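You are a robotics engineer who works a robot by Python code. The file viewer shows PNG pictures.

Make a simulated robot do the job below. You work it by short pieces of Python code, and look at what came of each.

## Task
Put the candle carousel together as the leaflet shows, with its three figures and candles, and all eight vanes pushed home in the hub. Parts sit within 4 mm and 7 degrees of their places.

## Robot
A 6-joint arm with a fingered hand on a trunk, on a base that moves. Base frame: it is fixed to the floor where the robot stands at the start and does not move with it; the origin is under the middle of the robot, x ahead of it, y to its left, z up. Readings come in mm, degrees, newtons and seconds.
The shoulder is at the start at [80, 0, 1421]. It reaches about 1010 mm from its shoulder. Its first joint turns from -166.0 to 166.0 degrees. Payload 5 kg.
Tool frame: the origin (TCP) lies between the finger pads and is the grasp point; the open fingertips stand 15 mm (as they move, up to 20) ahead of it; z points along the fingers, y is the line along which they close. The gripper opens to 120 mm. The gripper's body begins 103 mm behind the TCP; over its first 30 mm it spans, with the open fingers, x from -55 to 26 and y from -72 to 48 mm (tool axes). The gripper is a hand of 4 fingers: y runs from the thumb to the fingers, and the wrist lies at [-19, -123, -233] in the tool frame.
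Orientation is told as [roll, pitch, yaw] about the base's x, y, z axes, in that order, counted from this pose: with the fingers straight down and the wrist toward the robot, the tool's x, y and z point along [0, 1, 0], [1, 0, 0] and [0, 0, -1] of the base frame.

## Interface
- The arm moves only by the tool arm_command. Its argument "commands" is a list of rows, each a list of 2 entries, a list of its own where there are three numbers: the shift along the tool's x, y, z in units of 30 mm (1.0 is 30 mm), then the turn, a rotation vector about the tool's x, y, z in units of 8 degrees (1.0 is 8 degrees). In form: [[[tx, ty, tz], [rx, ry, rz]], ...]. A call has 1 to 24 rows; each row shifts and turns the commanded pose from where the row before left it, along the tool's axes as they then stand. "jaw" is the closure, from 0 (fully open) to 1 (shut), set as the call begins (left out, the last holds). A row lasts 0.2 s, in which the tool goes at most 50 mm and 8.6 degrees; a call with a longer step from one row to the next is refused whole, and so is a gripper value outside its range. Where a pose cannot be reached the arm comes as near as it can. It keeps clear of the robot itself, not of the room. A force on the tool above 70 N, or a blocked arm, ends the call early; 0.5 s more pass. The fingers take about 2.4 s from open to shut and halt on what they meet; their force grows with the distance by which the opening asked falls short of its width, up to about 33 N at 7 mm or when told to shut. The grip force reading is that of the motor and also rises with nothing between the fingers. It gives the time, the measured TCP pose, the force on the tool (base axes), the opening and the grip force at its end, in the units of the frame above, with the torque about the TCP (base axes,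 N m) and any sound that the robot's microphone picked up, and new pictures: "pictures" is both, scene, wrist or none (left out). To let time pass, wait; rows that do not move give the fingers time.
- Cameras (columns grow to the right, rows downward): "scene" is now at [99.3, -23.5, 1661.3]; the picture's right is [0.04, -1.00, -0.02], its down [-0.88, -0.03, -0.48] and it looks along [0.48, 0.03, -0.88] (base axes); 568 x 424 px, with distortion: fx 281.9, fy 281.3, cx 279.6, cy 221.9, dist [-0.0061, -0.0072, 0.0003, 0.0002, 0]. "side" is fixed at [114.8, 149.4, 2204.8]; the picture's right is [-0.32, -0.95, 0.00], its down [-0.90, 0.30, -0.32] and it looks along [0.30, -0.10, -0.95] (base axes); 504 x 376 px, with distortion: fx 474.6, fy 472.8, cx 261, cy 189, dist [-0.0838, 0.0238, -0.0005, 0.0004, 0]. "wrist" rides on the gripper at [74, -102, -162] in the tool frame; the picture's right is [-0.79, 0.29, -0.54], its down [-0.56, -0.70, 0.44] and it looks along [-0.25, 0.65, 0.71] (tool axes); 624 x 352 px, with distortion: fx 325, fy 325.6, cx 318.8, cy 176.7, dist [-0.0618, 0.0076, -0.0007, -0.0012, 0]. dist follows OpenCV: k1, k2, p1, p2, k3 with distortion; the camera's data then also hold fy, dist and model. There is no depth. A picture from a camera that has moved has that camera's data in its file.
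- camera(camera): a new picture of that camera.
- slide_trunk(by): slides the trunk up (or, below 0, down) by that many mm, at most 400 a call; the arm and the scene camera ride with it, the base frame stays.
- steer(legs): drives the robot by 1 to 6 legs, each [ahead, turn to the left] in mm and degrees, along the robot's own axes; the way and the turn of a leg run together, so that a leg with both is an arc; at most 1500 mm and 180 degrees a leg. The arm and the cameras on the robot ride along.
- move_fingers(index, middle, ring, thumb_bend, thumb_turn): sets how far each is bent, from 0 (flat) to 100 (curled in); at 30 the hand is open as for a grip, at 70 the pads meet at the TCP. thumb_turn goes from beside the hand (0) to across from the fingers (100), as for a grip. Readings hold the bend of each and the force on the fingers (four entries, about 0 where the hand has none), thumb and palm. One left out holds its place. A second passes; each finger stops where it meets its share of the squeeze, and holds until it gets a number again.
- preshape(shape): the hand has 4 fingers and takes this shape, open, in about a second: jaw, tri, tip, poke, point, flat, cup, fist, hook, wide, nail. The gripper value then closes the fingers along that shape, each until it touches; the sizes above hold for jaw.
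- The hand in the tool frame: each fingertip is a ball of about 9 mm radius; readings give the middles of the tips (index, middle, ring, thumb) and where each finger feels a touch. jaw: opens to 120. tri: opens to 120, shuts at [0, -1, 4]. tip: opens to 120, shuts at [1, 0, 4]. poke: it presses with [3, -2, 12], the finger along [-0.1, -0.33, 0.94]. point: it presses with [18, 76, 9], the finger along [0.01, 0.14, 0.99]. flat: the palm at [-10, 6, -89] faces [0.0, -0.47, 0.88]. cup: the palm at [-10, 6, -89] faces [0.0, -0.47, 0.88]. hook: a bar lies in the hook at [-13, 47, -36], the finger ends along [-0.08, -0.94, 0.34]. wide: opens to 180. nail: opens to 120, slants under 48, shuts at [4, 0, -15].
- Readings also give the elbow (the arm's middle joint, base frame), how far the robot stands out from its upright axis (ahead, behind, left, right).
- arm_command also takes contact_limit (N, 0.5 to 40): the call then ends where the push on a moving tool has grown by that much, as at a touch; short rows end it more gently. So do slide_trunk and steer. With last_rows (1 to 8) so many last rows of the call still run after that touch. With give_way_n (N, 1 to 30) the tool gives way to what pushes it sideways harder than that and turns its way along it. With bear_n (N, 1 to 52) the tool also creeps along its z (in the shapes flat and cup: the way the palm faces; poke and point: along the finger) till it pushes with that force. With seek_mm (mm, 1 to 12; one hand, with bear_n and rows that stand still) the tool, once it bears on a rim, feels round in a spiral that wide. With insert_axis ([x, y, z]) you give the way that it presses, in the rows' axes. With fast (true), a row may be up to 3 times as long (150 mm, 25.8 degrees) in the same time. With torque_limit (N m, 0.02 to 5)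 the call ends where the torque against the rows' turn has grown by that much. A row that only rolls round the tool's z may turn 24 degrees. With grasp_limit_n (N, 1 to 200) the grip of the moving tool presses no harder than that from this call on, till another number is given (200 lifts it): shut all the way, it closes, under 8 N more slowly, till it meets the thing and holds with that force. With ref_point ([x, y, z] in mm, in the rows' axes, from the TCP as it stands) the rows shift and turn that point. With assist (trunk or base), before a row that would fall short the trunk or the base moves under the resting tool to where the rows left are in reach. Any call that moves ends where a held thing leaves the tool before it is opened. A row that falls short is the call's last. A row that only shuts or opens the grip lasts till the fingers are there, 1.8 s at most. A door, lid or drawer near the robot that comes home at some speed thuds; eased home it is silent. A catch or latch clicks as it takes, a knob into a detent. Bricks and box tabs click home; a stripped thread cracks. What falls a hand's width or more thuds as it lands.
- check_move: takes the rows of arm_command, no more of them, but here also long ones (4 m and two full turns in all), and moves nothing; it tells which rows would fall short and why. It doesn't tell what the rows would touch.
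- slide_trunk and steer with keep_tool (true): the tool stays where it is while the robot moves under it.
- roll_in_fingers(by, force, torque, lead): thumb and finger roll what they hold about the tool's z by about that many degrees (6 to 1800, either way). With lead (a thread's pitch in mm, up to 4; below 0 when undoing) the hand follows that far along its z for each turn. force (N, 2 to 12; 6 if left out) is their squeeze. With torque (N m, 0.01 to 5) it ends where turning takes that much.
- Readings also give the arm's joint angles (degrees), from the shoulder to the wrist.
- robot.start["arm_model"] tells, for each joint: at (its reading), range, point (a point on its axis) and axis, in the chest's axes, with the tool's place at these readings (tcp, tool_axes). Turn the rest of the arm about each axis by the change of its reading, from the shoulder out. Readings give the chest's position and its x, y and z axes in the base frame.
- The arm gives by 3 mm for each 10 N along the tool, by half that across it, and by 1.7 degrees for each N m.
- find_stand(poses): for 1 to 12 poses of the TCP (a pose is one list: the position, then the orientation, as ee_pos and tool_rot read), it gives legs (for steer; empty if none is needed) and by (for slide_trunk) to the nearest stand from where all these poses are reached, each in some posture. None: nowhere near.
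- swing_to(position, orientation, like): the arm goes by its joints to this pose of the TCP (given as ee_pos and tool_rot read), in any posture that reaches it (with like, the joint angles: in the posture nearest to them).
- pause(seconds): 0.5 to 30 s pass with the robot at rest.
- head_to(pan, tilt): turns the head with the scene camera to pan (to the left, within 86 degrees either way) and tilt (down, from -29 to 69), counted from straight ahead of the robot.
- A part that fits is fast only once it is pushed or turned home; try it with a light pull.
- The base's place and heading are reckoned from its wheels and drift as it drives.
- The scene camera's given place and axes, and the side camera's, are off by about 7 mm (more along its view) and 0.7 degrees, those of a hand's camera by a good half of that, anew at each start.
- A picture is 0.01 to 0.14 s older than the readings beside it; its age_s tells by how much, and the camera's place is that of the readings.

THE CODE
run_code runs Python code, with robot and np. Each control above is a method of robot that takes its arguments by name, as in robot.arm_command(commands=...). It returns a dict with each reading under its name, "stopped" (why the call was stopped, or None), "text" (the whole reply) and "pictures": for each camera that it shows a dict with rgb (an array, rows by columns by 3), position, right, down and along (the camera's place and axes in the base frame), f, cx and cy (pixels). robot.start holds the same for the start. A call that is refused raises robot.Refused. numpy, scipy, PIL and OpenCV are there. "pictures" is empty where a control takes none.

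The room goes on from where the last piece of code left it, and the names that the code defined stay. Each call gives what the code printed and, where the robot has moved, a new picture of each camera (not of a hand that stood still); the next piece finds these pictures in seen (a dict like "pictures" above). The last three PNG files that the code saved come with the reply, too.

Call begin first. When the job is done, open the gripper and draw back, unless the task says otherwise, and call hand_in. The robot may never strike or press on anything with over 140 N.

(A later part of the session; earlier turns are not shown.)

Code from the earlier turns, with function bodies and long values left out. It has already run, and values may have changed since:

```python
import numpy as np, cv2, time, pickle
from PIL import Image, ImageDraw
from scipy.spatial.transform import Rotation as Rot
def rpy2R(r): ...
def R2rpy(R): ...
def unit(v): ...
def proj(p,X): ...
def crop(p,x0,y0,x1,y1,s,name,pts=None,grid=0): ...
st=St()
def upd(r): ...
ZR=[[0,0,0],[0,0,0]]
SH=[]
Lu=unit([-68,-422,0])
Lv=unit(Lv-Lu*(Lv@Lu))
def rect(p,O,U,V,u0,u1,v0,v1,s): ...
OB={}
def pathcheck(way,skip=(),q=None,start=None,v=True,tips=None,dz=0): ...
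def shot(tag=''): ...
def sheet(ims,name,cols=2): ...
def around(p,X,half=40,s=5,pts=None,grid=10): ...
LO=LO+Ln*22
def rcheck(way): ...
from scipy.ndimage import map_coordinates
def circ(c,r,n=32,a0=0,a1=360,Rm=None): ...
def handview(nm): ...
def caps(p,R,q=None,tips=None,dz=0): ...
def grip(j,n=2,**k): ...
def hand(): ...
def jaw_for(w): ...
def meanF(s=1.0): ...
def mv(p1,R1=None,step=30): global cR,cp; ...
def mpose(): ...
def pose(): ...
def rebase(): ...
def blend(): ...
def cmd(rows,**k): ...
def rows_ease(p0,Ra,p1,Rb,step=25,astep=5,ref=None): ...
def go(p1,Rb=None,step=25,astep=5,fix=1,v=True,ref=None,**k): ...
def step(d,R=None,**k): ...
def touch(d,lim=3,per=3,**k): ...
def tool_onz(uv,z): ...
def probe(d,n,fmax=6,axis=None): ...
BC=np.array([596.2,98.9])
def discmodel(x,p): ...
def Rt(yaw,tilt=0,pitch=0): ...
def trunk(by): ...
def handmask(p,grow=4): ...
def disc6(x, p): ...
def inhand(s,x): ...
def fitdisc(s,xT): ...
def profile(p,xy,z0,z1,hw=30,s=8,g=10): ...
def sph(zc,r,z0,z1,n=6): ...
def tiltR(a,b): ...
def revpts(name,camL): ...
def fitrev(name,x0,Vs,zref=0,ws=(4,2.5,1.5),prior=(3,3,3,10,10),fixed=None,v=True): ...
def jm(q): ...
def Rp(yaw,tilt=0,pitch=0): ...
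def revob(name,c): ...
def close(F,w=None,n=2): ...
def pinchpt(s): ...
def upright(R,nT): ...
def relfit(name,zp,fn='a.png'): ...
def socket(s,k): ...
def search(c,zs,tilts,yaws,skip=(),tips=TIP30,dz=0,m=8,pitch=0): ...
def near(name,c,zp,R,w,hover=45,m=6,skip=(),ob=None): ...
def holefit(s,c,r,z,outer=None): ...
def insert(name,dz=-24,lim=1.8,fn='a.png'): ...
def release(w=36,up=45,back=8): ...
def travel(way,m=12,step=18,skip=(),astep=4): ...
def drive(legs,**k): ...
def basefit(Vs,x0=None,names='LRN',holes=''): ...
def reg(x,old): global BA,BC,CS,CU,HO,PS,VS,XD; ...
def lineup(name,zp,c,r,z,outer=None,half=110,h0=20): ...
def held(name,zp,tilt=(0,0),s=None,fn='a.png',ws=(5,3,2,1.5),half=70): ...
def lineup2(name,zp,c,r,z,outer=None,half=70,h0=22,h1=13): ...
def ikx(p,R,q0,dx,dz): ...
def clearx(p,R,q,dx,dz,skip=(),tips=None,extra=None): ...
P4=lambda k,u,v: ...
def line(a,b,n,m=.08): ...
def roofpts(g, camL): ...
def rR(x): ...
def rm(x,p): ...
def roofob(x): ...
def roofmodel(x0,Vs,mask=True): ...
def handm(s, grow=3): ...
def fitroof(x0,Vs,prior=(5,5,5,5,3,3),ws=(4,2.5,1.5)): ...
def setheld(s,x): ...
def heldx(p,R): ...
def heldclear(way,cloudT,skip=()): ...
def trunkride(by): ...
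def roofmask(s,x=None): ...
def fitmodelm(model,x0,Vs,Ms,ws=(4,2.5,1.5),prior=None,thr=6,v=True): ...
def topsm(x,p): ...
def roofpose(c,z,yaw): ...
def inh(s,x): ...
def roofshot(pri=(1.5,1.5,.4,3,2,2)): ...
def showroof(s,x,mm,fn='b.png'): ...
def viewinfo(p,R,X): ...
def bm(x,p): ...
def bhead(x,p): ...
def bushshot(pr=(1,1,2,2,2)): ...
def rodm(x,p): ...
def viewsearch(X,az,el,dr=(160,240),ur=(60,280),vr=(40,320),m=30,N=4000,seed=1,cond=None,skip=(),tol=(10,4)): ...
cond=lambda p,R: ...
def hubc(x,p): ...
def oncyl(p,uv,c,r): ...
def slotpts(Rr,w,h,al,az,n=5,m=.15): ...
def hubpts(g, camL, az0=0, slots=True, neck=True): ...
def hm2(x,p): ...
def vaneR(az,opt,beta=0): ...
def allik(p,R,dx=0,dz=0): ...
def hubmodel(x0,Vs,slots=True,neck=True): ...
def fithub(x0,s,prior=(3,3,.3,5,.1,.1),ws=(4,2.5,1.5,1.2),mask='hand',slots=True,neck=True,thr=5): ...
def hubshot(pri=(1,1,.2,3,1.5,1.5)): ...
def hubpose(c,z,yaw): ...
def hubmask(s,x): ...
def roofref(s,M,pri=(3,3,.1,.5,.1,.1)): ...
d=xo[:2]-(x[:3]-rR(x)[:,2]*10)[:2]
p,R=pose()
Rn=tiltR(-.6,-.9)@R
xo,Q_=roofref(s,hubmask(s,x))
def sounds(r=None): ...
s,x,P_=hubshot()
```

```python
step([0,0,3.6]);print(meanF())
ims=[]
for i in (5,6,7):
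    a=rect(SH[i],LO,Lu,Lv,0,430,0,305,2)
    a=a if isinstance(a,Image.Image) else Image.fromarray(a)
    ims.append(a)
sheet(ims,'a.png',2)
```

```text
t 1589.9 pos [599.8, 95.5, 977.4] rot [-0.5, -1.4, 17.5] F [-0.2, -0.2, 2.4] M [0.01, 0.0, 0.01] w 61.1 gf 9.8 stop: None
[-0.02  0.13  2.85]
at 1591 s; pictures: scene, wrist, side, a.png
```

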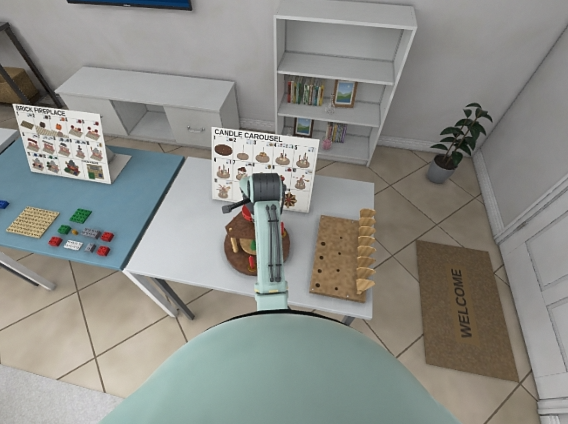

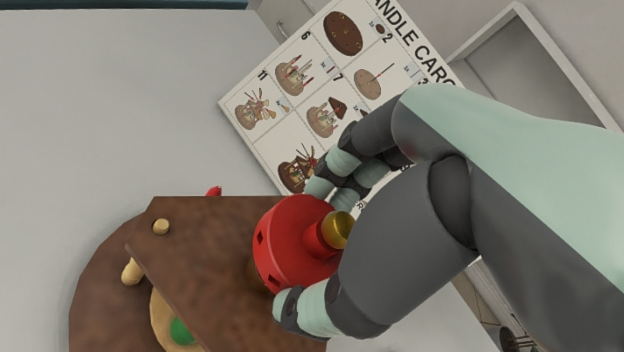

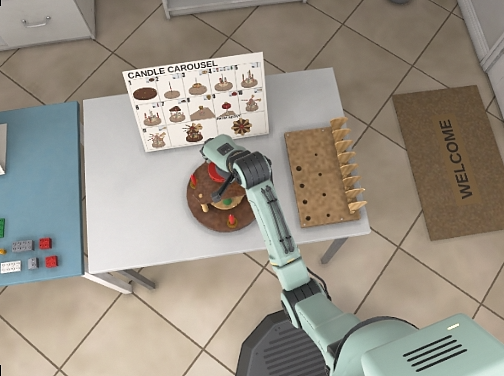

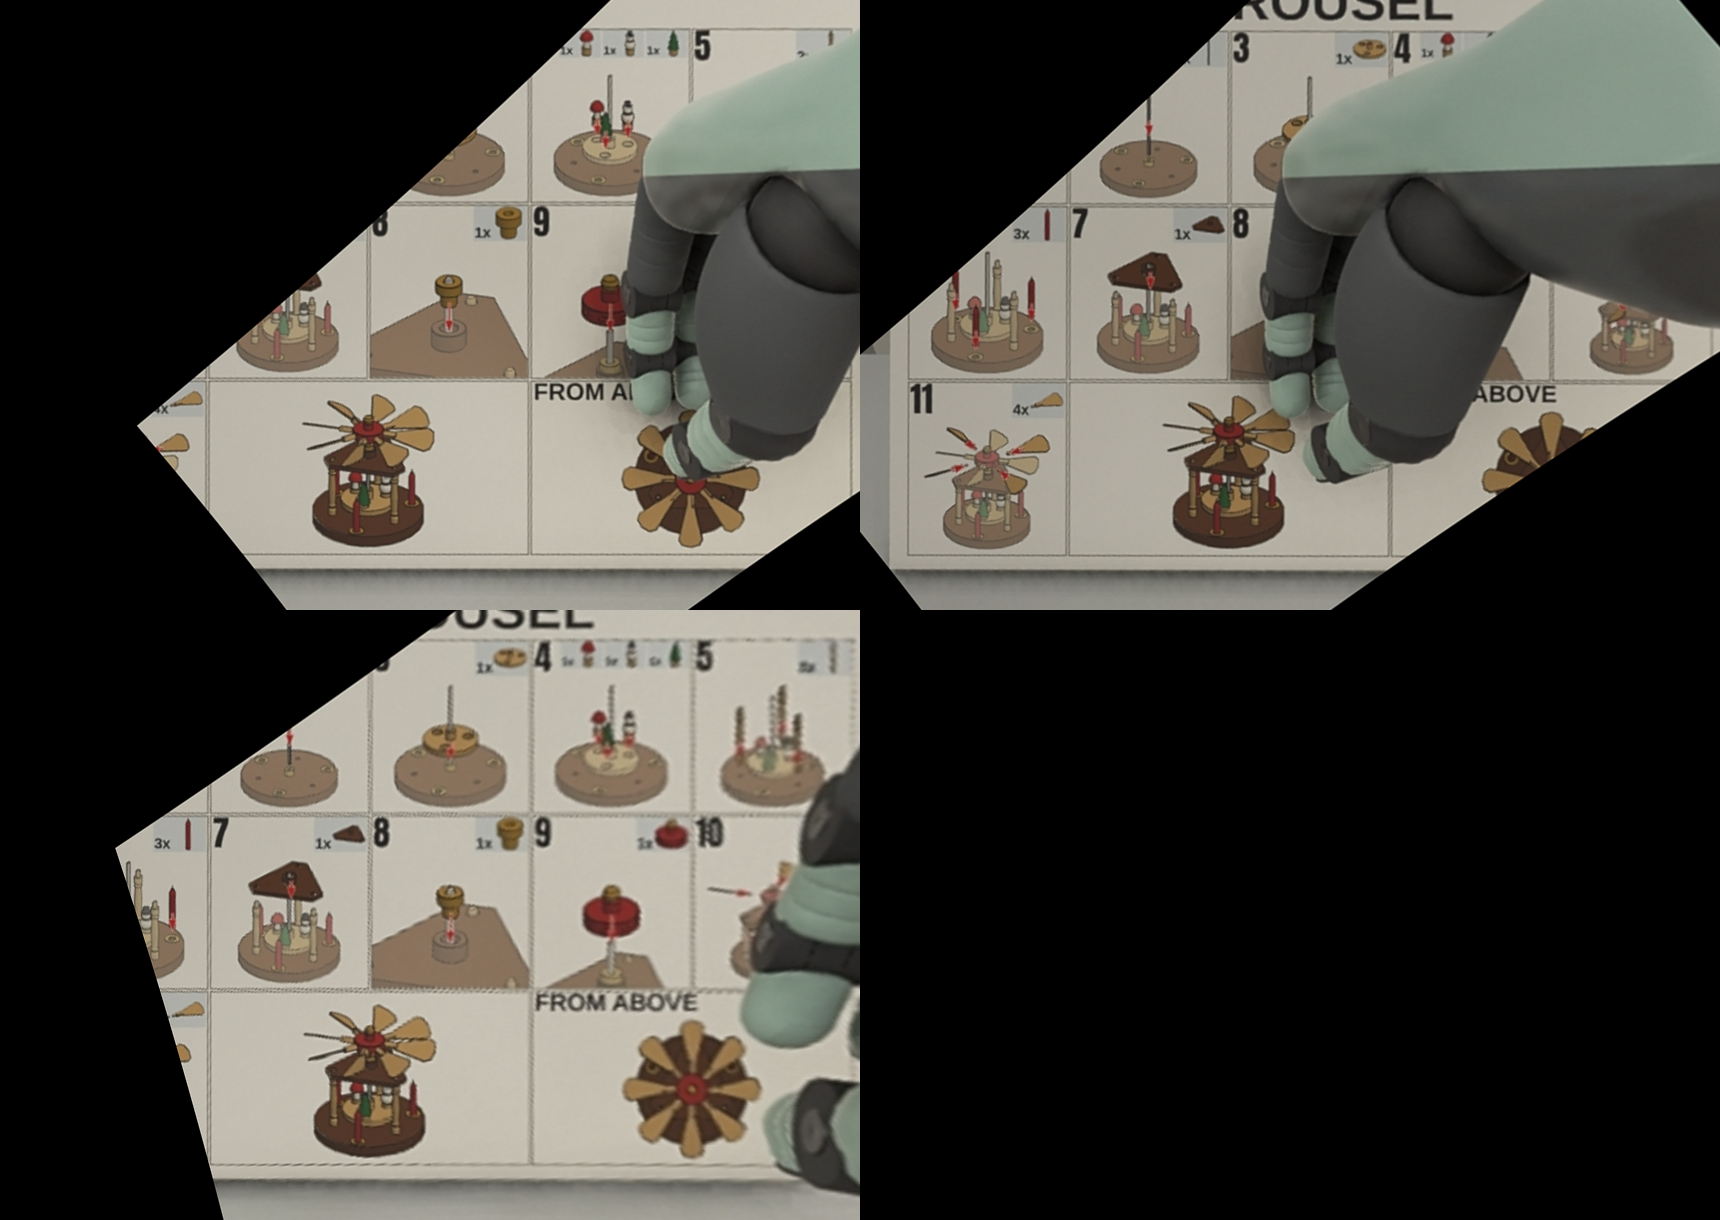

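```python
def toim(a): return a if isinstance(a,Image.Image) else Image.fromarray(a)
big=[np.array(toim(rect(SH[i],LO,Lu,Lv,0,430,0,305,10)))[1920:2800,1480:2240] for i in (5,6)]
sheet([crop(b,0,0,760,880,1.25,None,grid=40) for b in big],'a.png',2)
```

```text
Python died in this piece (out of memory, or a crash in a library). The names are as they were before it; the robot is as its last call left it.
at 1591 s; pictures: none, as the robot has not moved
```

```python
def toim(a): return a if isinstance(a,Image.Image) else Image.fromarray(a)
a=[toim(rect(SH[i],LO,Lu,Lv,148,224,25,113,10)) for i in (5,6)]
sheet([crop(np.array(b),0,0,760,880,1.2,None,grid=40) for b in a],'a.png',2)
print(pose(),st.r['ee_pos'])
```

```text
(array([599.45,  96.8 , 976.5 ]), array([[-0.3 ,  0.95,  0.03],
       [ 0.95,  0.3 ,  0.  ],
       [-0.01,  0.03, -1.  ]])) [599.8, 95.5, 977.4]
at 1591 s; pictures: a.png
```

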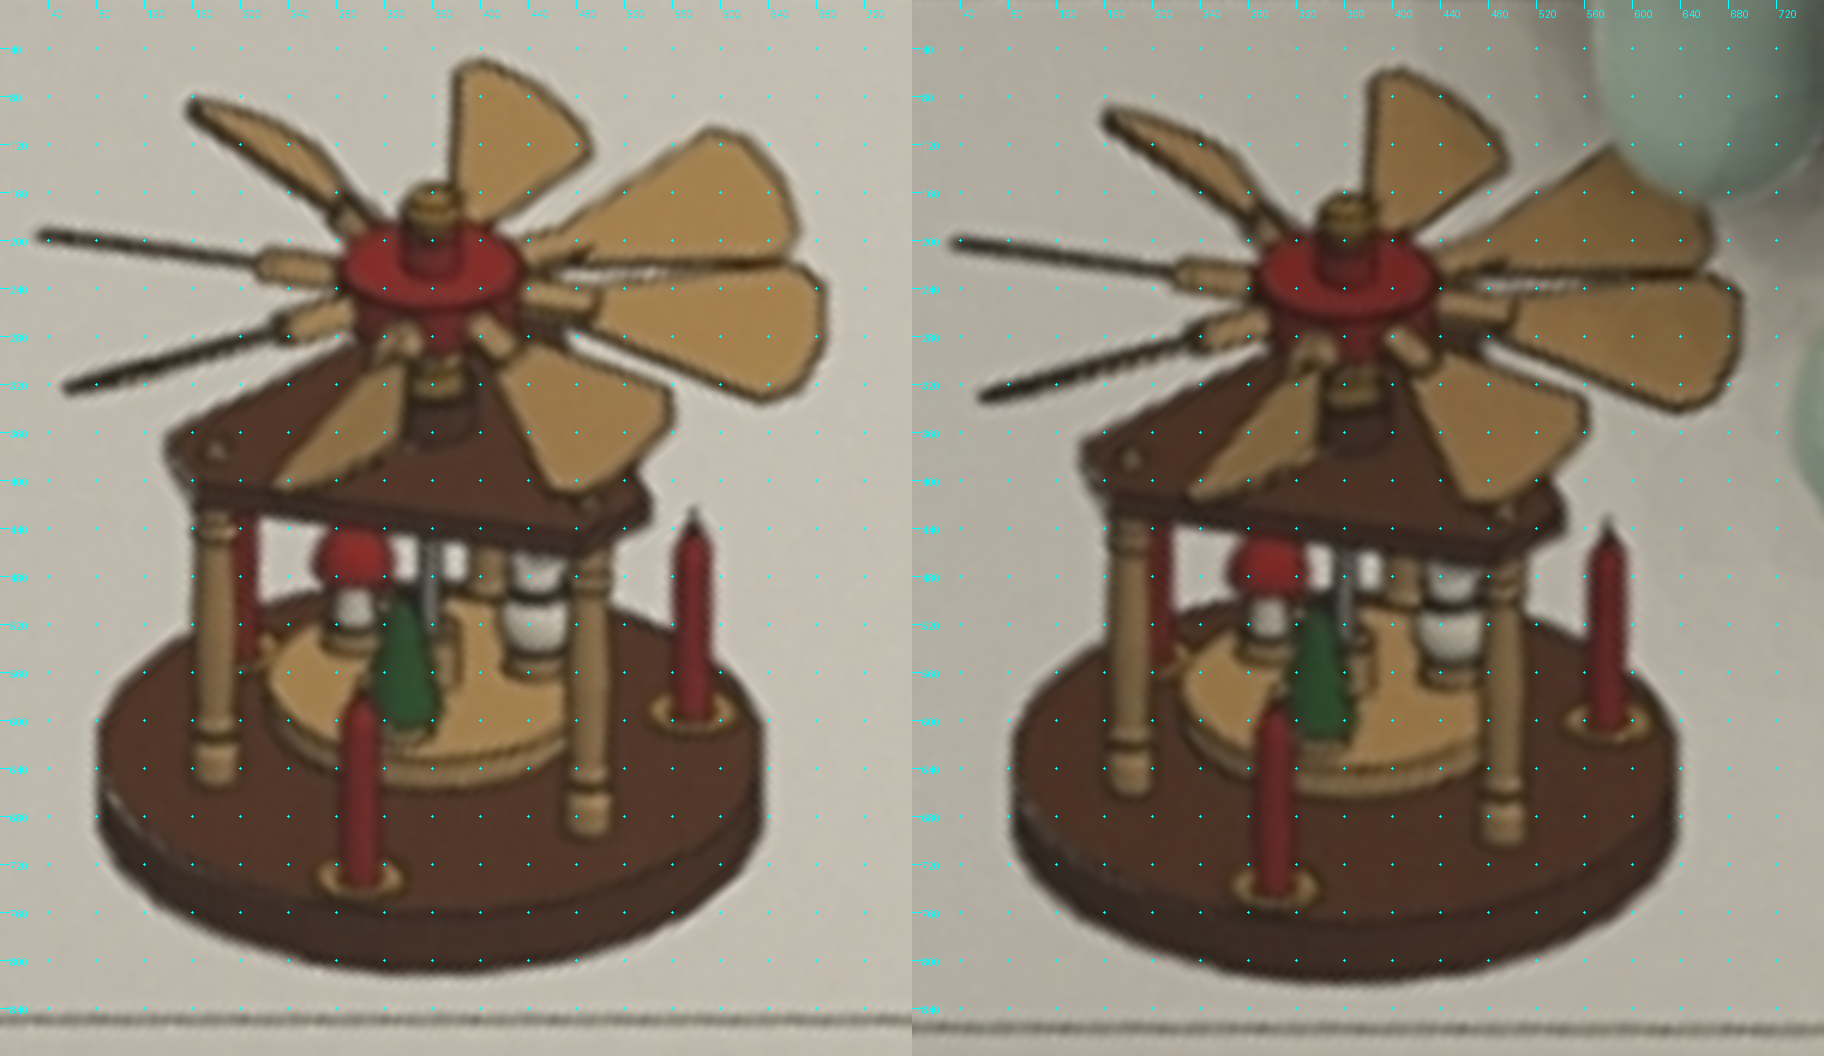

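```python
from scipy.optimize import minimize
from scipy.ndimage import gaussian_filter
def ortho(x,X):
    s,el,u0,v0,az=x[:5];a=np.radians(az);e=np.radians(el)
    # X in carousel frame: +x toward back post; viewer at azimuth 180+az
    f=np.array([np.cos(a),np.sin(a),0]);r=np.array([np.sin(a),-np.cos(a),0])
    return np.c_[u0+s*(X@r),v0-s*((X@f)*np.sin(e)+(X[:,2]-765.3)*np.cos(e))]
def arc(c,r,a0,a1,n=14): return circ(np.array(c,float),r,n,a0,a1)[0]
def lf(x):
    A=180+x[4];M=[arc([0,0,765.3],x[5],A-80,A+80,30),arc([0,0,740.5],x[5],A-80,A+80,30),arc([0,0,765.3],x[5],A-115,A-90,6),arc([0,0,765.3],x[5],A+90,A+115,6)]
    M+=[arc([-102,0,766],17,A-110,A+110),arc([51,-88.3,766],17,A-110,A+110)]
    P=[100.2*np.array([np.cos(a),np.sin(a),0]) for a in np.radians([109,131,229,251])]
    for z in (905.6,896.7): M+=[line(P[1]+[0,0,z],P[2]+[0,0,z],20)[0],line(P[2]+[0,0,z],P[3]+[0,0,z],5)[0]]
    M+=[line(P[0]+[0,0,905.6],P[1]+[0,0,905.6],5)[0]]
    M+=[arc([0,0,905.6],17,A-70,A+70,8),arc([0,0,923.4],13,A-70,A+70,8),arc([0,0,933.4],13,A-50,A+50,6)]
    Hh=np.vstack([arc([0,0,x[6]],x[7],A-150,A+150,40),arc([0,0,x[6]-19.6],x[7],A-18,A+18,4)])
    return np.vstack(M),Hh
ims=[];L3=[toim(rect(SH[i],LO,Lu,Lv,148,224,25,113,10)) for i in (5,6,15)]
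for b,v0 in zip(L3,(622,630,626)):
    g=gaussian_filter(np.array(b).astype(float).max(2),2);rid=(gaussian_filter(g,7)-g)/(gaussian_filter(g,7)+25)
    val=lambda uv:map_coordinates(rid,[uv[:,1],uv[:,0]],order=1)
    best=None
    for dv in (-4,0,4):
      for el in (29,31):
        r_=minimize(lambda y:-val(ortho(np.r_[y,0,0],lf(np.r_[y,0,0])[0])).mean(),[2.22,el,360,v0+dv,15,125],method='Powell',options=dict(xtol=1e-3))
        if best is None or r_.fun<best.fun:best=r_
    zz=np.arange(968,986,.25);sc=[max(val(ortho(best.x,lf(np.r_[best.x,z,r])[1])).mean() for r in (33.5,34,34.5,35)) for z in zz]
    x=np.r_[best.x,zz[np.argmax(sc)],34.3];print(np.round(x,2),best.fun)
    ims.append(crop(np.array(b),0,0,760,880,1.2,None,pts=ortho(x,np.vstack(lf(x)))))
sheet(ims[:2],'a.png',2)
```

```text
[  0.   -57.81 354.   635.   102.88 119.1  968.    34.3 ] -0.11527064768264078
[  2.23  29.9  361.53 631.32  15.64 121.76 972.75  34.3 ] -0.08394910208434425
[  2.21  29.54 372.39 624.65  17.12 121.84 973.25  34.3 ] -0.057485979062324666
at 1591 s; pictures: a.png
```

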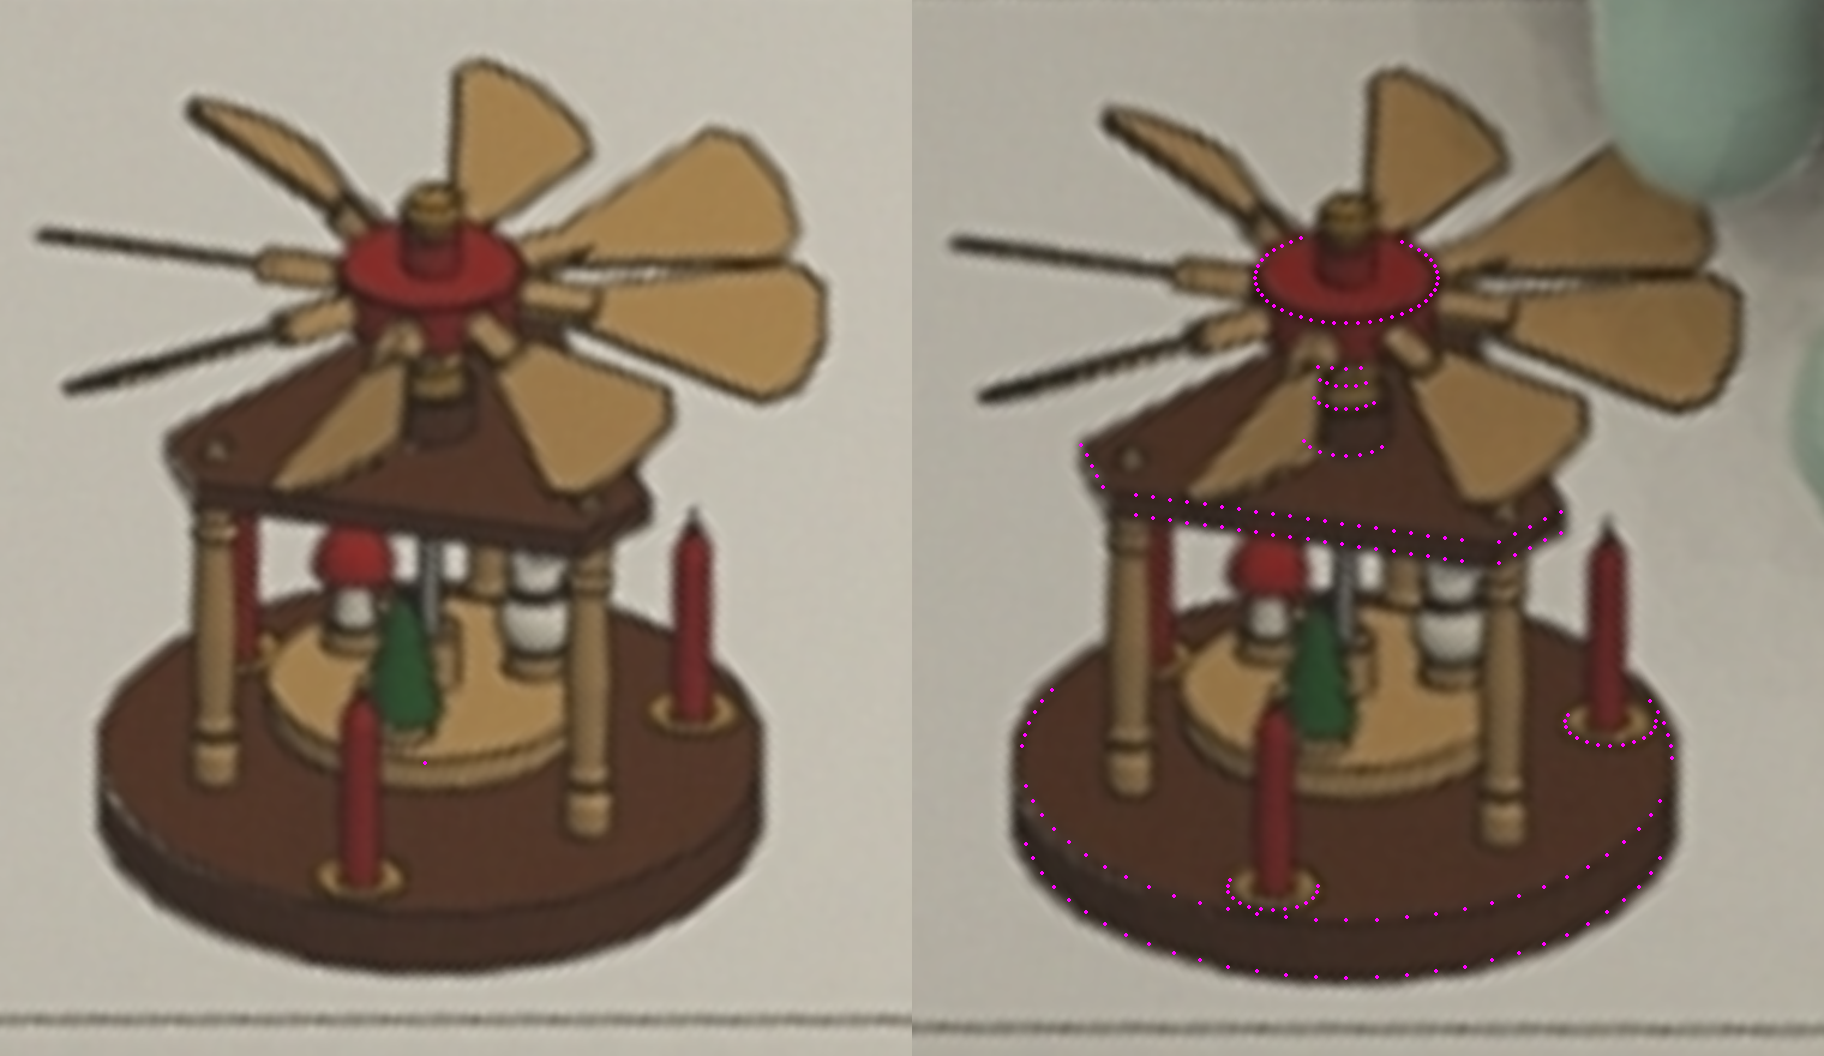

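```python
a=[toim(rect(SH[3],LO,Lu,Lv,265,346,114,204,10)),toim(rect(SH[4],LO,Lu,Lv,265,346,114,204,10)),toim(rect(SH[3],LO,Lu,Lv,265,346,202,292,10)),toim(rect(SH[1],LO,Lu,Lv,24,105,114,204,10))]
sheet([crop(np.array(b),0,0,810,900,1.0,None,grid=40) for b in a],'a.png',2)
LP=a
```

```text
at 1591 s; pictures: a.png
```

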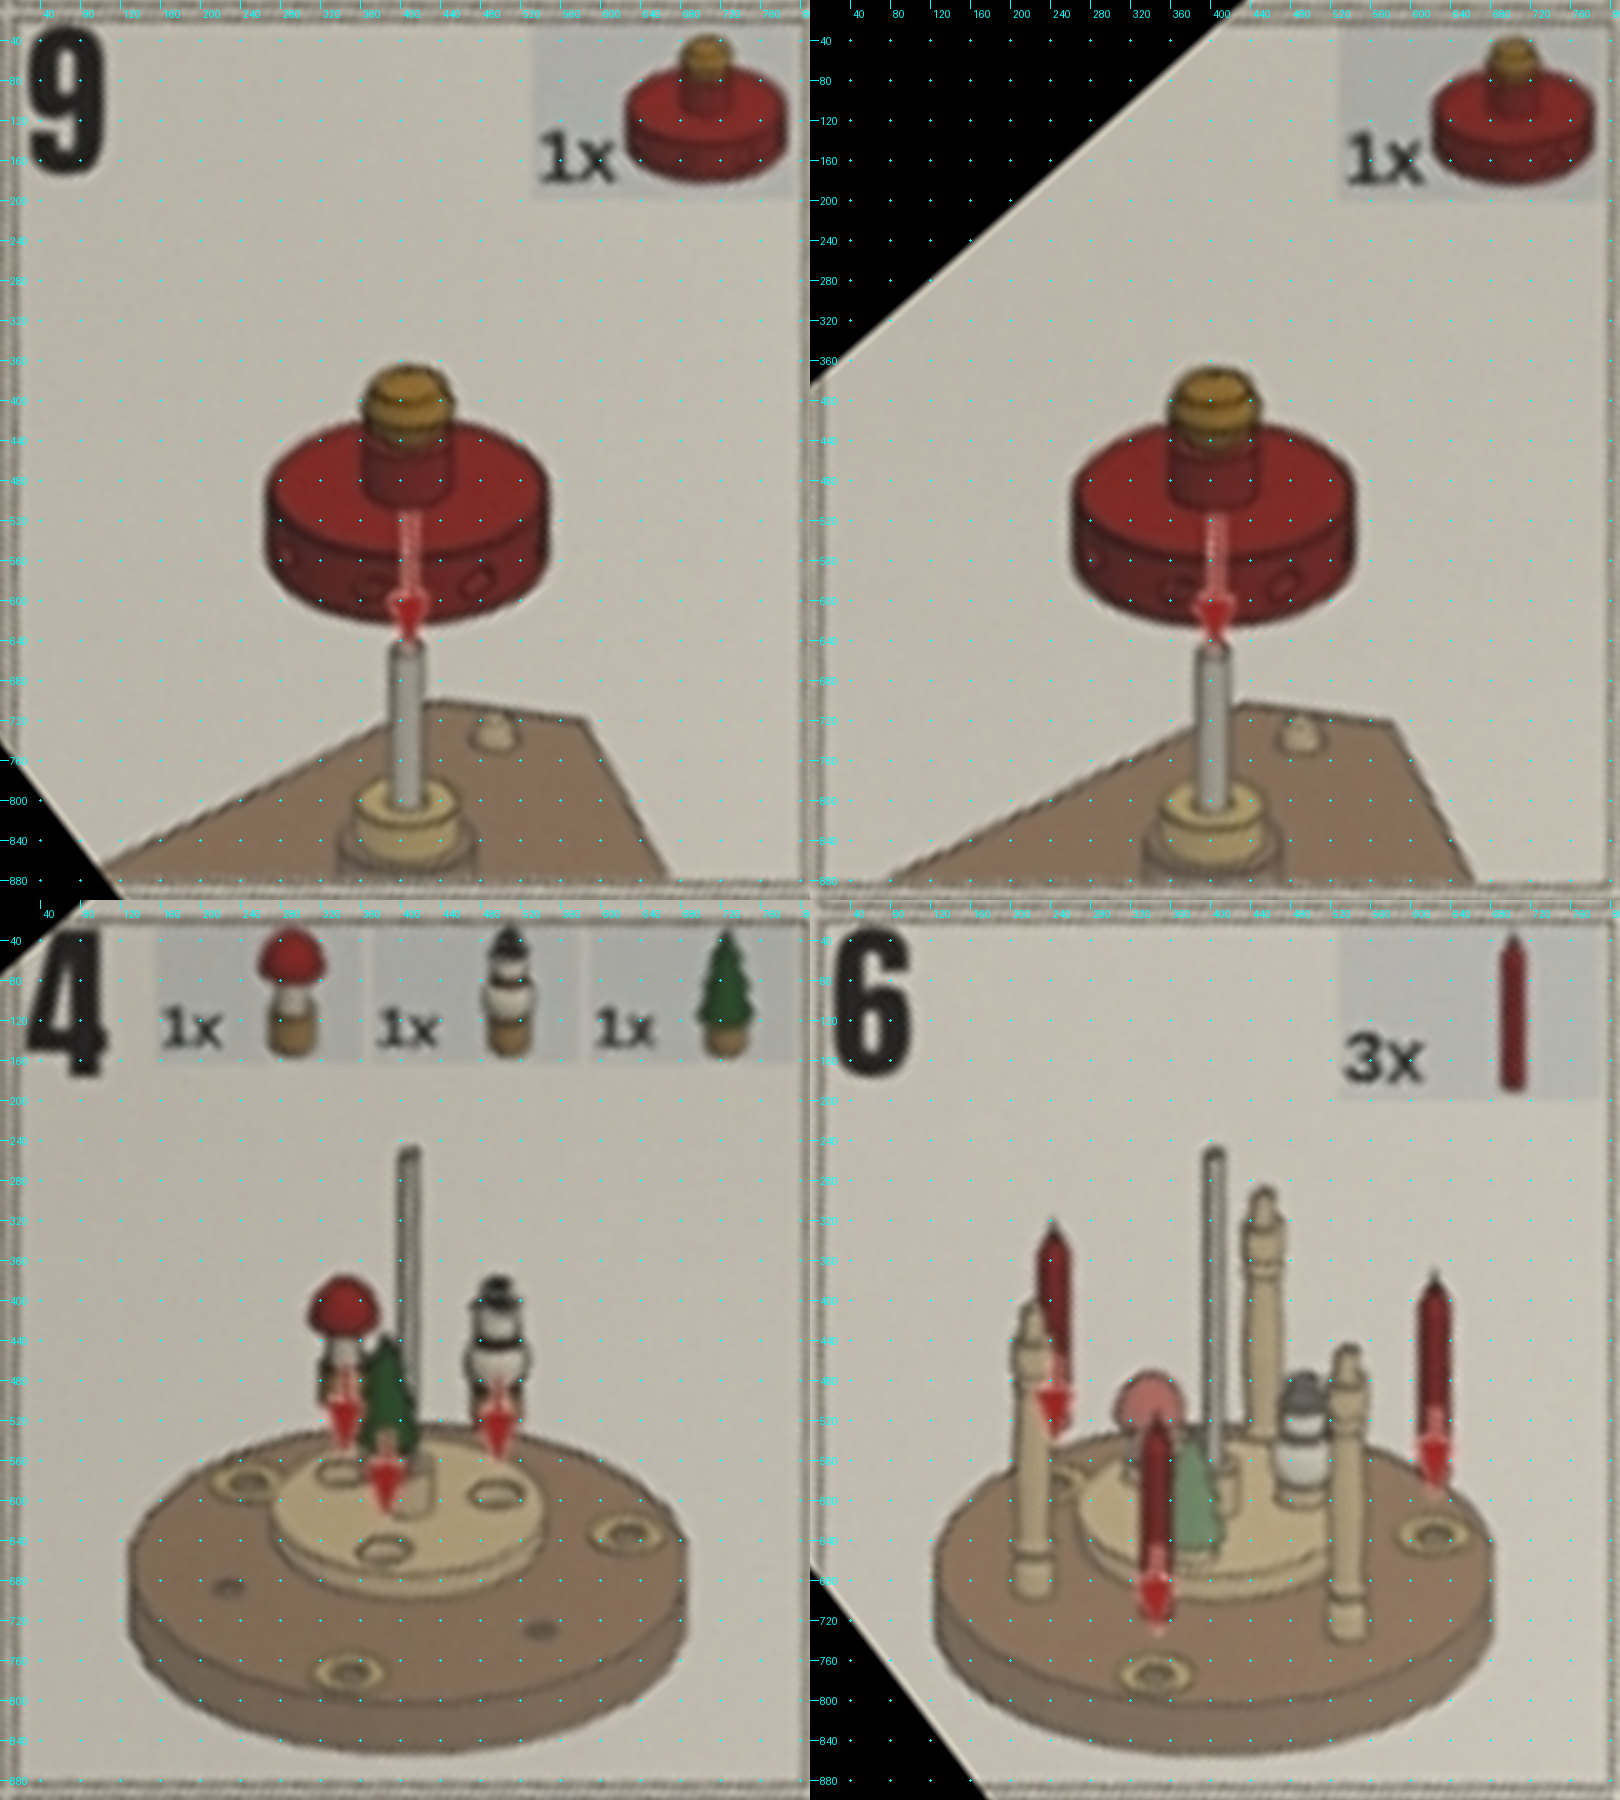

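```python
rebase()
cmd([ZR]*5,jaw=1.0,grasp_limit_n=24);hand()
def gauge():
    s,x,P_=hubshot();xo,Q_=roofref(s,hubmask(s,x),pri=(.15,.15,3,.5,.1,.1));print('hub z',round(x[2],1),'tp',s['tp'],'pinpx',proj(s,xo[:3]+rR(xo)@[84,0,0]));return s,x,xo
gauge()
for i in range(14):
    r=cmd([[list(pose()[1].T@[0,0,-1.0/30]),[0,0,0]],ZR,ZR,ZR,ZR]);f=np.array(r['mean force']);print(r['ee_pos'],f,[k for k in r if 'sound' in k],sounds(r))
    if f[2]>15: break
s,x,xo=gauge();hand()
```

```text
w 58.6 gf 24.3 ff [11.8, 12.3, 0.0, 0.1, 23.5, 0.0] tips [[12.1, 39.4, 5.7], [-11.0, 39.2, 4.9], [-33.0, -4.2, -77.7], [-0.2, -41.2, 4.2]] [[10.2, 32.8, 4.5], [-10.8, 34.0, 7.7], None, [0.3, -35.3, 4.1]]
fit [597.05  96.02 970.01 174.09   1.22   2.1 ] med [(0.14, 69)]
inhand [ 0.52 -2.25  6.38 -2.95 -2.42 -0.11]
fit [597.22  95.69 907.31 114.27   0.02  -0.03] med [(0.13, 45)]
hub z 970.0 tp [599.19  96.21 976.44] pinpx [160.99 227.01]
[599.3, 96.1, 977.3] [-0.33  0.31  3.72] [] []
[599.3, 96.1, 977.3] [-0.17  0.4   3.61] [] []
[601.1, 95.9, 975.8] [-0.67 -0.05  6.32] [] []
[602.2, 97.1, 975.8] [-0.38 -0.17  7.91] [] []
[602.4, 96.7, 975.6] [-0.44  0.24 10.19] [] []
[599.5, 96.2, 975.4] [-0.42 -0.05 10.45] [] []
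[599.9, 96.7, 975.2] [ 0.14 -0.02 11.77] [] []
[601.1, 97.9, 975.2] [-0.54  0.18 13.28] [] []
[601.1, 97.9, 975.2] [-0.01  0.1  13.23] [] []
[600.9, 97.3, 972.1] [ 0.16  0.29 13.53] [] []
[601.2, 96.3, 972.5] [ 0.13  0.27 14.39] [] []
[600.8, 97.0, 966.9] [-0.07 -0.71  7.54] [] []
[600.4, 97.4, 966.4] [ 0.17 -0.8   8.8 ] [] []
[600.4, 97.3, 966.5] [ 0.07 -0.88  9.07] [] []
fit [598.14  94.39 959.8  173.03  -8.8    3.75] med [(0.28, 23)]
inhand [-0.95 -3.07  6.36  7.24 -3.3  -1.16]
fit [597.84  97.09 907.51 114.28  -0.03  -0.  ] med [(0.16, 46)]
hub z 959.8 tp [600.59  96.22 966.24] pinpx [161.56 220.85]
  w 57.3 gf 24.5 ff [14.9, 13.3, 0.1, 0.1, 24.4, 0.1] tips [[11.5, 38.9, 4.8], [-10.4, 36.1, 3.7], [-33.0, -4.2, -77.7], [0.2, -41.3, 3.2]] [[12.2, 33.8, 4.3], [-8.9, 32.7, 5.1], None, [0.4, -35.4, 2.7]]
at 1608 s; pictures: scene, wrist, side
```

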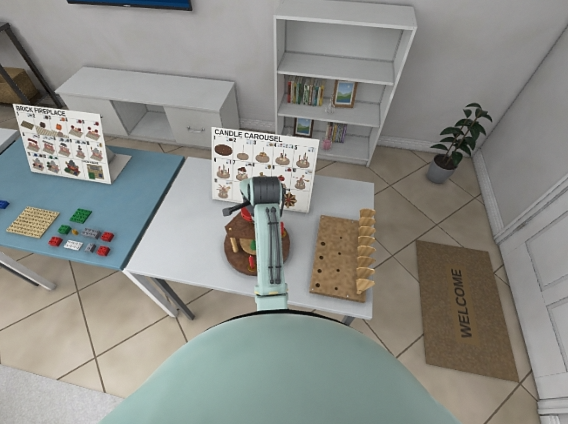

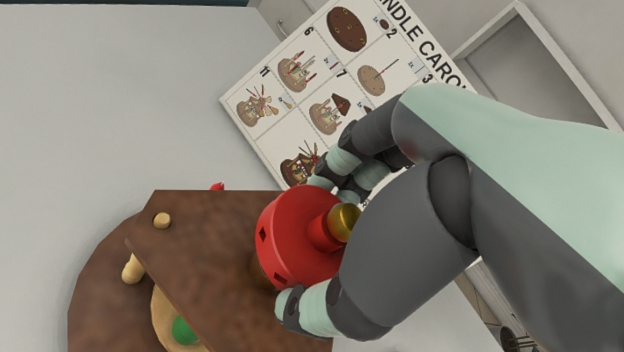

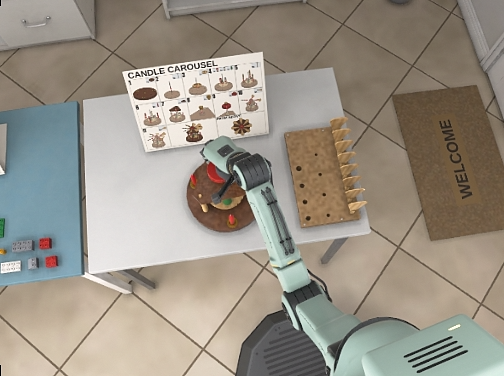

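```python
x,P_=fithub([*BC,967,174,0,0],s,prior=(1,1,5,3,3,3),ws=(7,5,3,2,1.2));print(x)
around(s,x[:3],90,5,pts=P_).save('b.png')
step([0,0,3]);print(meanF())
grip(jaw_for(84),n=3)
s=shot('hub');x,P_=fithub([*BC,967,174,0,0],s,prior=(.5,.5,5,3,2,2),ws=(7,5,3,2,1.2));xo,Q_=roofref(s,hubmask(s,x),pri=(3,3,.1,.5,.1,.1));print(x)
crop(s,100,150,395,352,5,'a.png',grid=10,pts=proj(s,np.vstack([P_,Q_])))
```

```text
fit [597.54  99.38 968.95 178.74   2.01   0.28] med [(0.11, 67)]
[597.54  99.38 968.95 178.74   2.01   0.28]
t 1608.8 pos [599.1, 96.3, 966.9] rot [-0.6, -1.6, 17.6] F [0.0, -0.9, 5.0] M [-0.06, 0.0, -0.01] w 57.3 gf 23.7 stop: None
[ 0.18 -0.5   5.58]
  w 83.9 gf 0.0 ff [0.0, 0.1, 0.0, 0.0, 0.0, 0.0] tips [[11.9, 51.3, 4.9], [-10.3, 50.9, 4.1], [-32.9, -9.0, -66.7], [1.0, -51.9, 3.0]] 
fit [596.56  97.51 969.15 178.75   0.24  -0.32] med [(0.11, 72)]
fit [597.7   97.01 905.63 114.09   0.05  -0.03] med [(0.16, 48)]
[596.56  97.51 969.15 178.75   0.24  -0.32]
at 1613 s; pictures: scene, wrist, side, b.png, a.png
```

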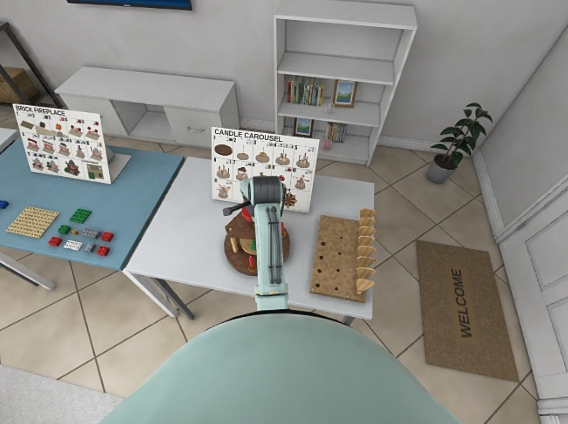

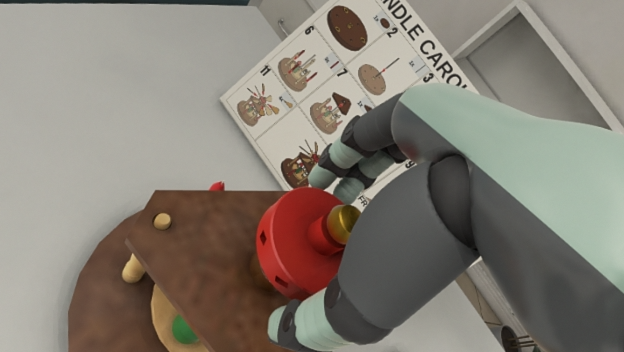

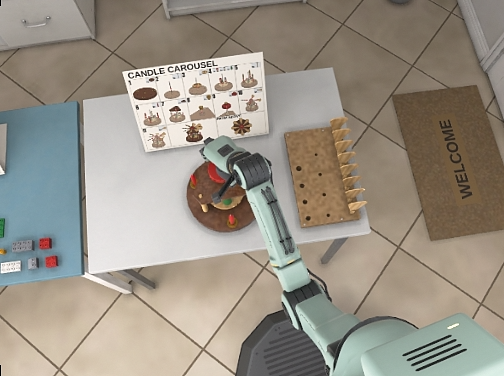

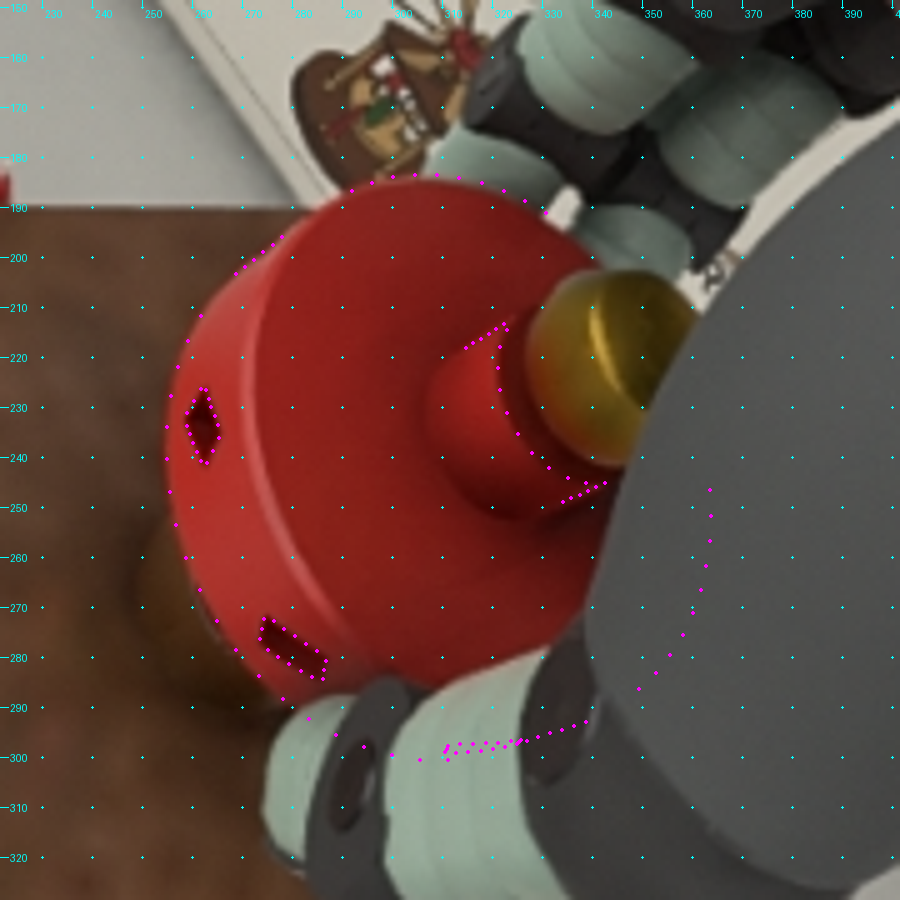

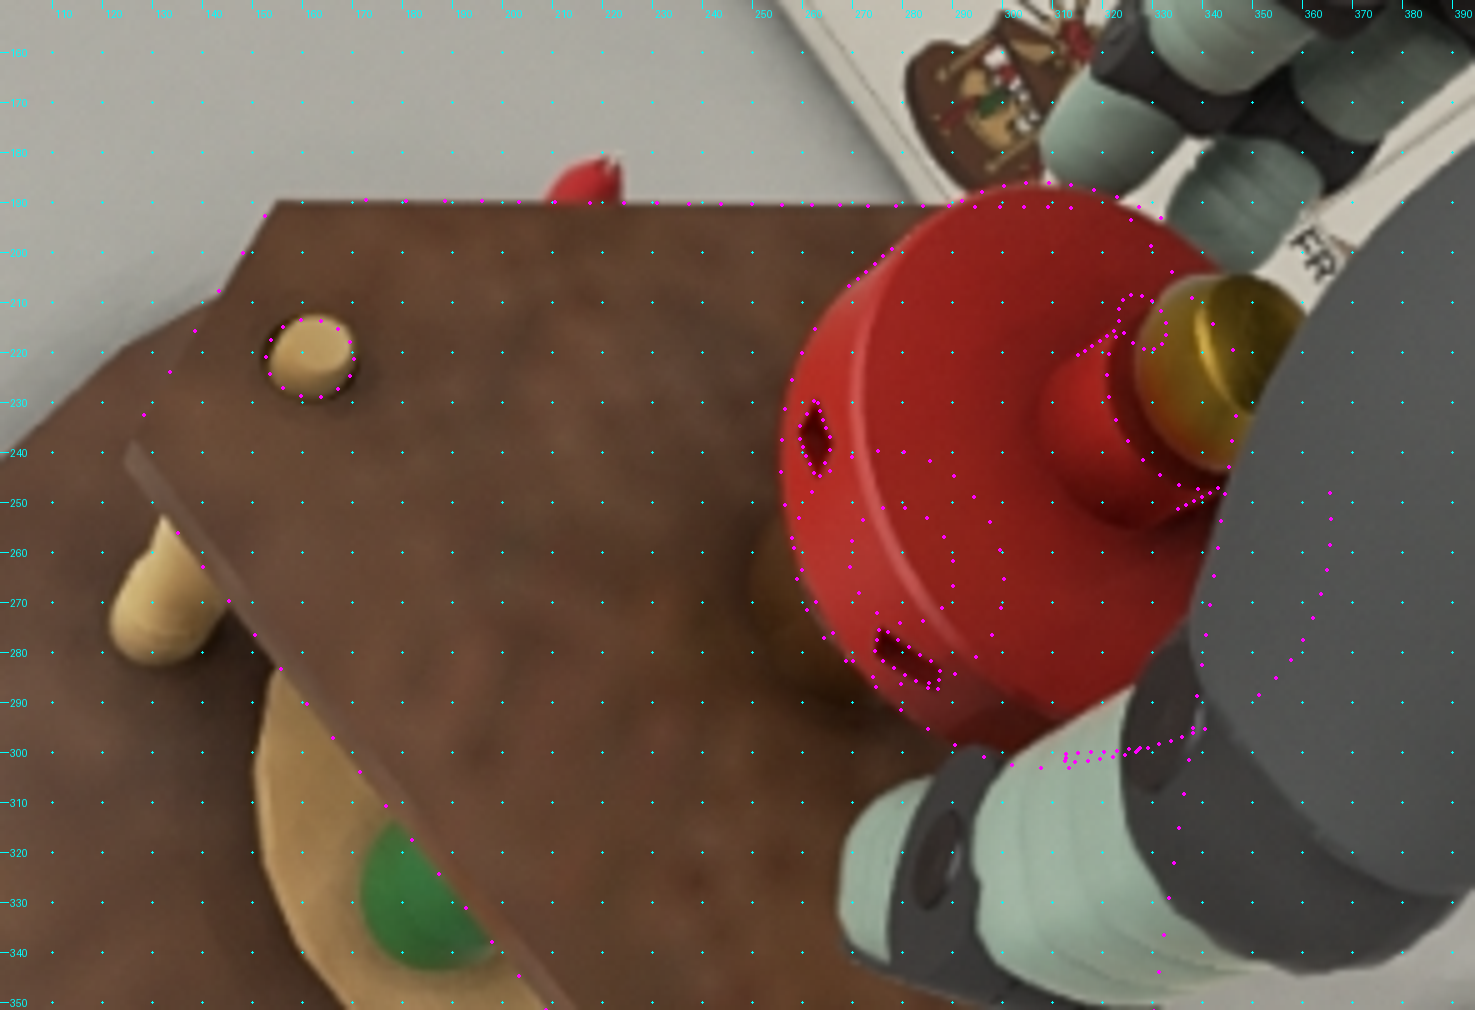

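```python
XH=np.array([*BC,969.1,178.75])
def hubob(z=969.1): return np.vstack([circ([*BC,z+dz],r,16)[0] for dz,r in ((-10,34.6),(10,34.6),(10,20),(24,10.7),(33,10.5),(39,3))])
OB['hub']=hubob()
p,R=pose();go(p+[0,0,100],step=10,fix=0)
# rod height above bush head from the picture taken when the bush was just seated
sb=[q for q in SH if q['tag']=='bush'][-1];c=sb['tp']+sb['tR']@np.array([3.1,-0.5,-15.2])
for h in (44,45,46,47,48): print(h,proj(sb,c+[0,0,h]))
sb2=[q for q in SH if q['tag']=='bushon'][-1]
for h in (44,45,46,47,48): print(h,proj(sb2,np.array([596.66,96.88,933.44+h])))
r=upd(robot.preshape(shape='flat'));hand();print(st.r['bend'])
```

```text
t 1616.4 pos [598.5, 97.2, 1064.1] rot [-0.5, -1.5, 17.5] F [0.2, -0.8, -0.6] M [-0.01, 0.02, 0.01] w 83.9 gf 0.0 stop: None
44 [365.68 197.75]
45 [366.8  196.81]
46 [367.92 195.86]
47 [369.05 194.9 ]
48 [370.19 193.93]
44 [290.81 257.98]
45 [291.34 257.52]
46 [291.88 257.06]
47 [292.42 256.59]
48 [292.96 256.13]
  w 115.1 gf 0.0 ff [0.0, 0.1, 0.0, 0.1, 0.0, 0.0] tips [[15.0, 110.7, -25.3], [-14.4, 122.9, -20.0], [-41.8, 108.8, -20.4], [57.4, 63.0, -55.1]] 
[4.0, 2.0, 6.0, 32.0, 6.0]
at 1617 s; pictures: scene, wrist, side
```

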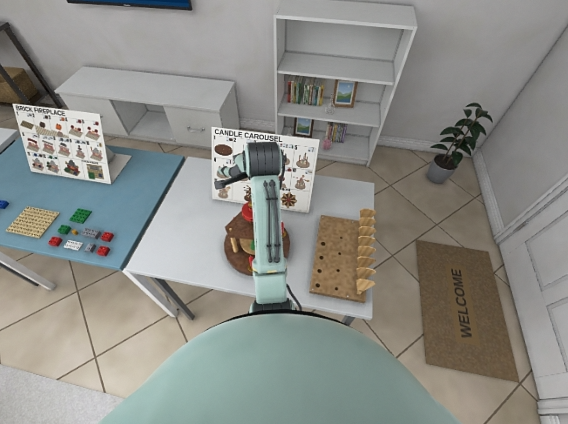

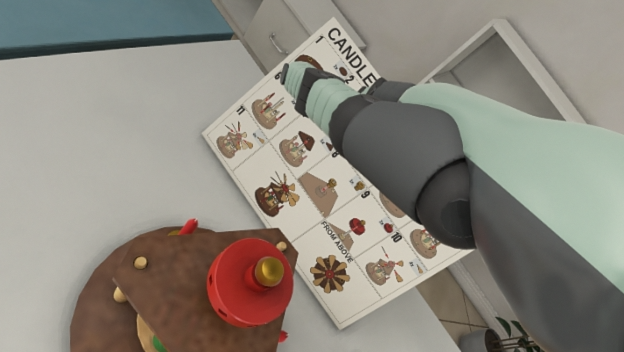

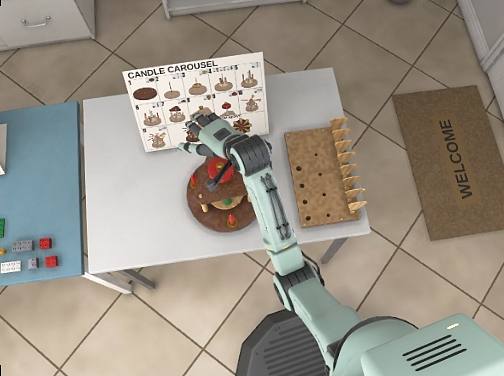

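```python
PALM=np.array([-10,6,-89.]);PN=unit([0,-.47,.88])
Rb_=Rt(15,0);Rpal=Rot.align_vectors([[0,0,-1]],[Rb_@PN])[0].as_matrix()@Rb_;print(R2rpy(Rpal))
top=np.r_[596.8,97.2,969.1+39]
def palmat(z): return np.r_[top[:2],z]-Rpal@PALM
def capsflat(p,R):
    T=lambda v:p+R@np.array(v,float);o=[]
    for t in st.r['fingertips']: o.append(T(t))
    return np.array(o)
way=[(palmat(1140),Rpal),(palmat(1040),Rpal)]
print(palmat(1140),capsflat(*way[1]))
o=pathcheck(way+[(palmat(1000),Rpal)],skip=('hub','rod'));print(rcheck(way+[(palmat(1000),Rpal)]))
```

```text
[ -0.   -28.11  15.  ]
[ 629.6   116.34 1058.67] [[ 708.52  153.02 1033.14]
 [ 728.94  128.05 1034.21]
 [ 723.83   98.32 1027.92]
 [ 643.35  179.45 1036.95]]
[ 629.6   116.34 1058.67] [ -0.   -28.11  15.  ] clear (151.5, 'th', 'bush') ikerr 0.0 jump 11 [ -6.74   9.15   0.   116.45   9.15 -60.54  -8.35]
[629.6  116.34 958.67] [ -0.   -28.11  15.  ] clear (61.3, 'th', 'bush') ikerr 0.0 jump 4 [ -6.71   4.25   0.   104.7   11.49 -44.15 -12.13]
[629.6  116.34 918.67] [ -0.   -28.11  15.  ] clear (21.7, 'th', 'bush') ikerr 0.0 jump 3 [ -6.7    3.42   0.    98.91  13.14 -37.68 -14.3 ]
(True, 'every row is in reach')
at 1617 s; pictures: scene, wrist, side
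```

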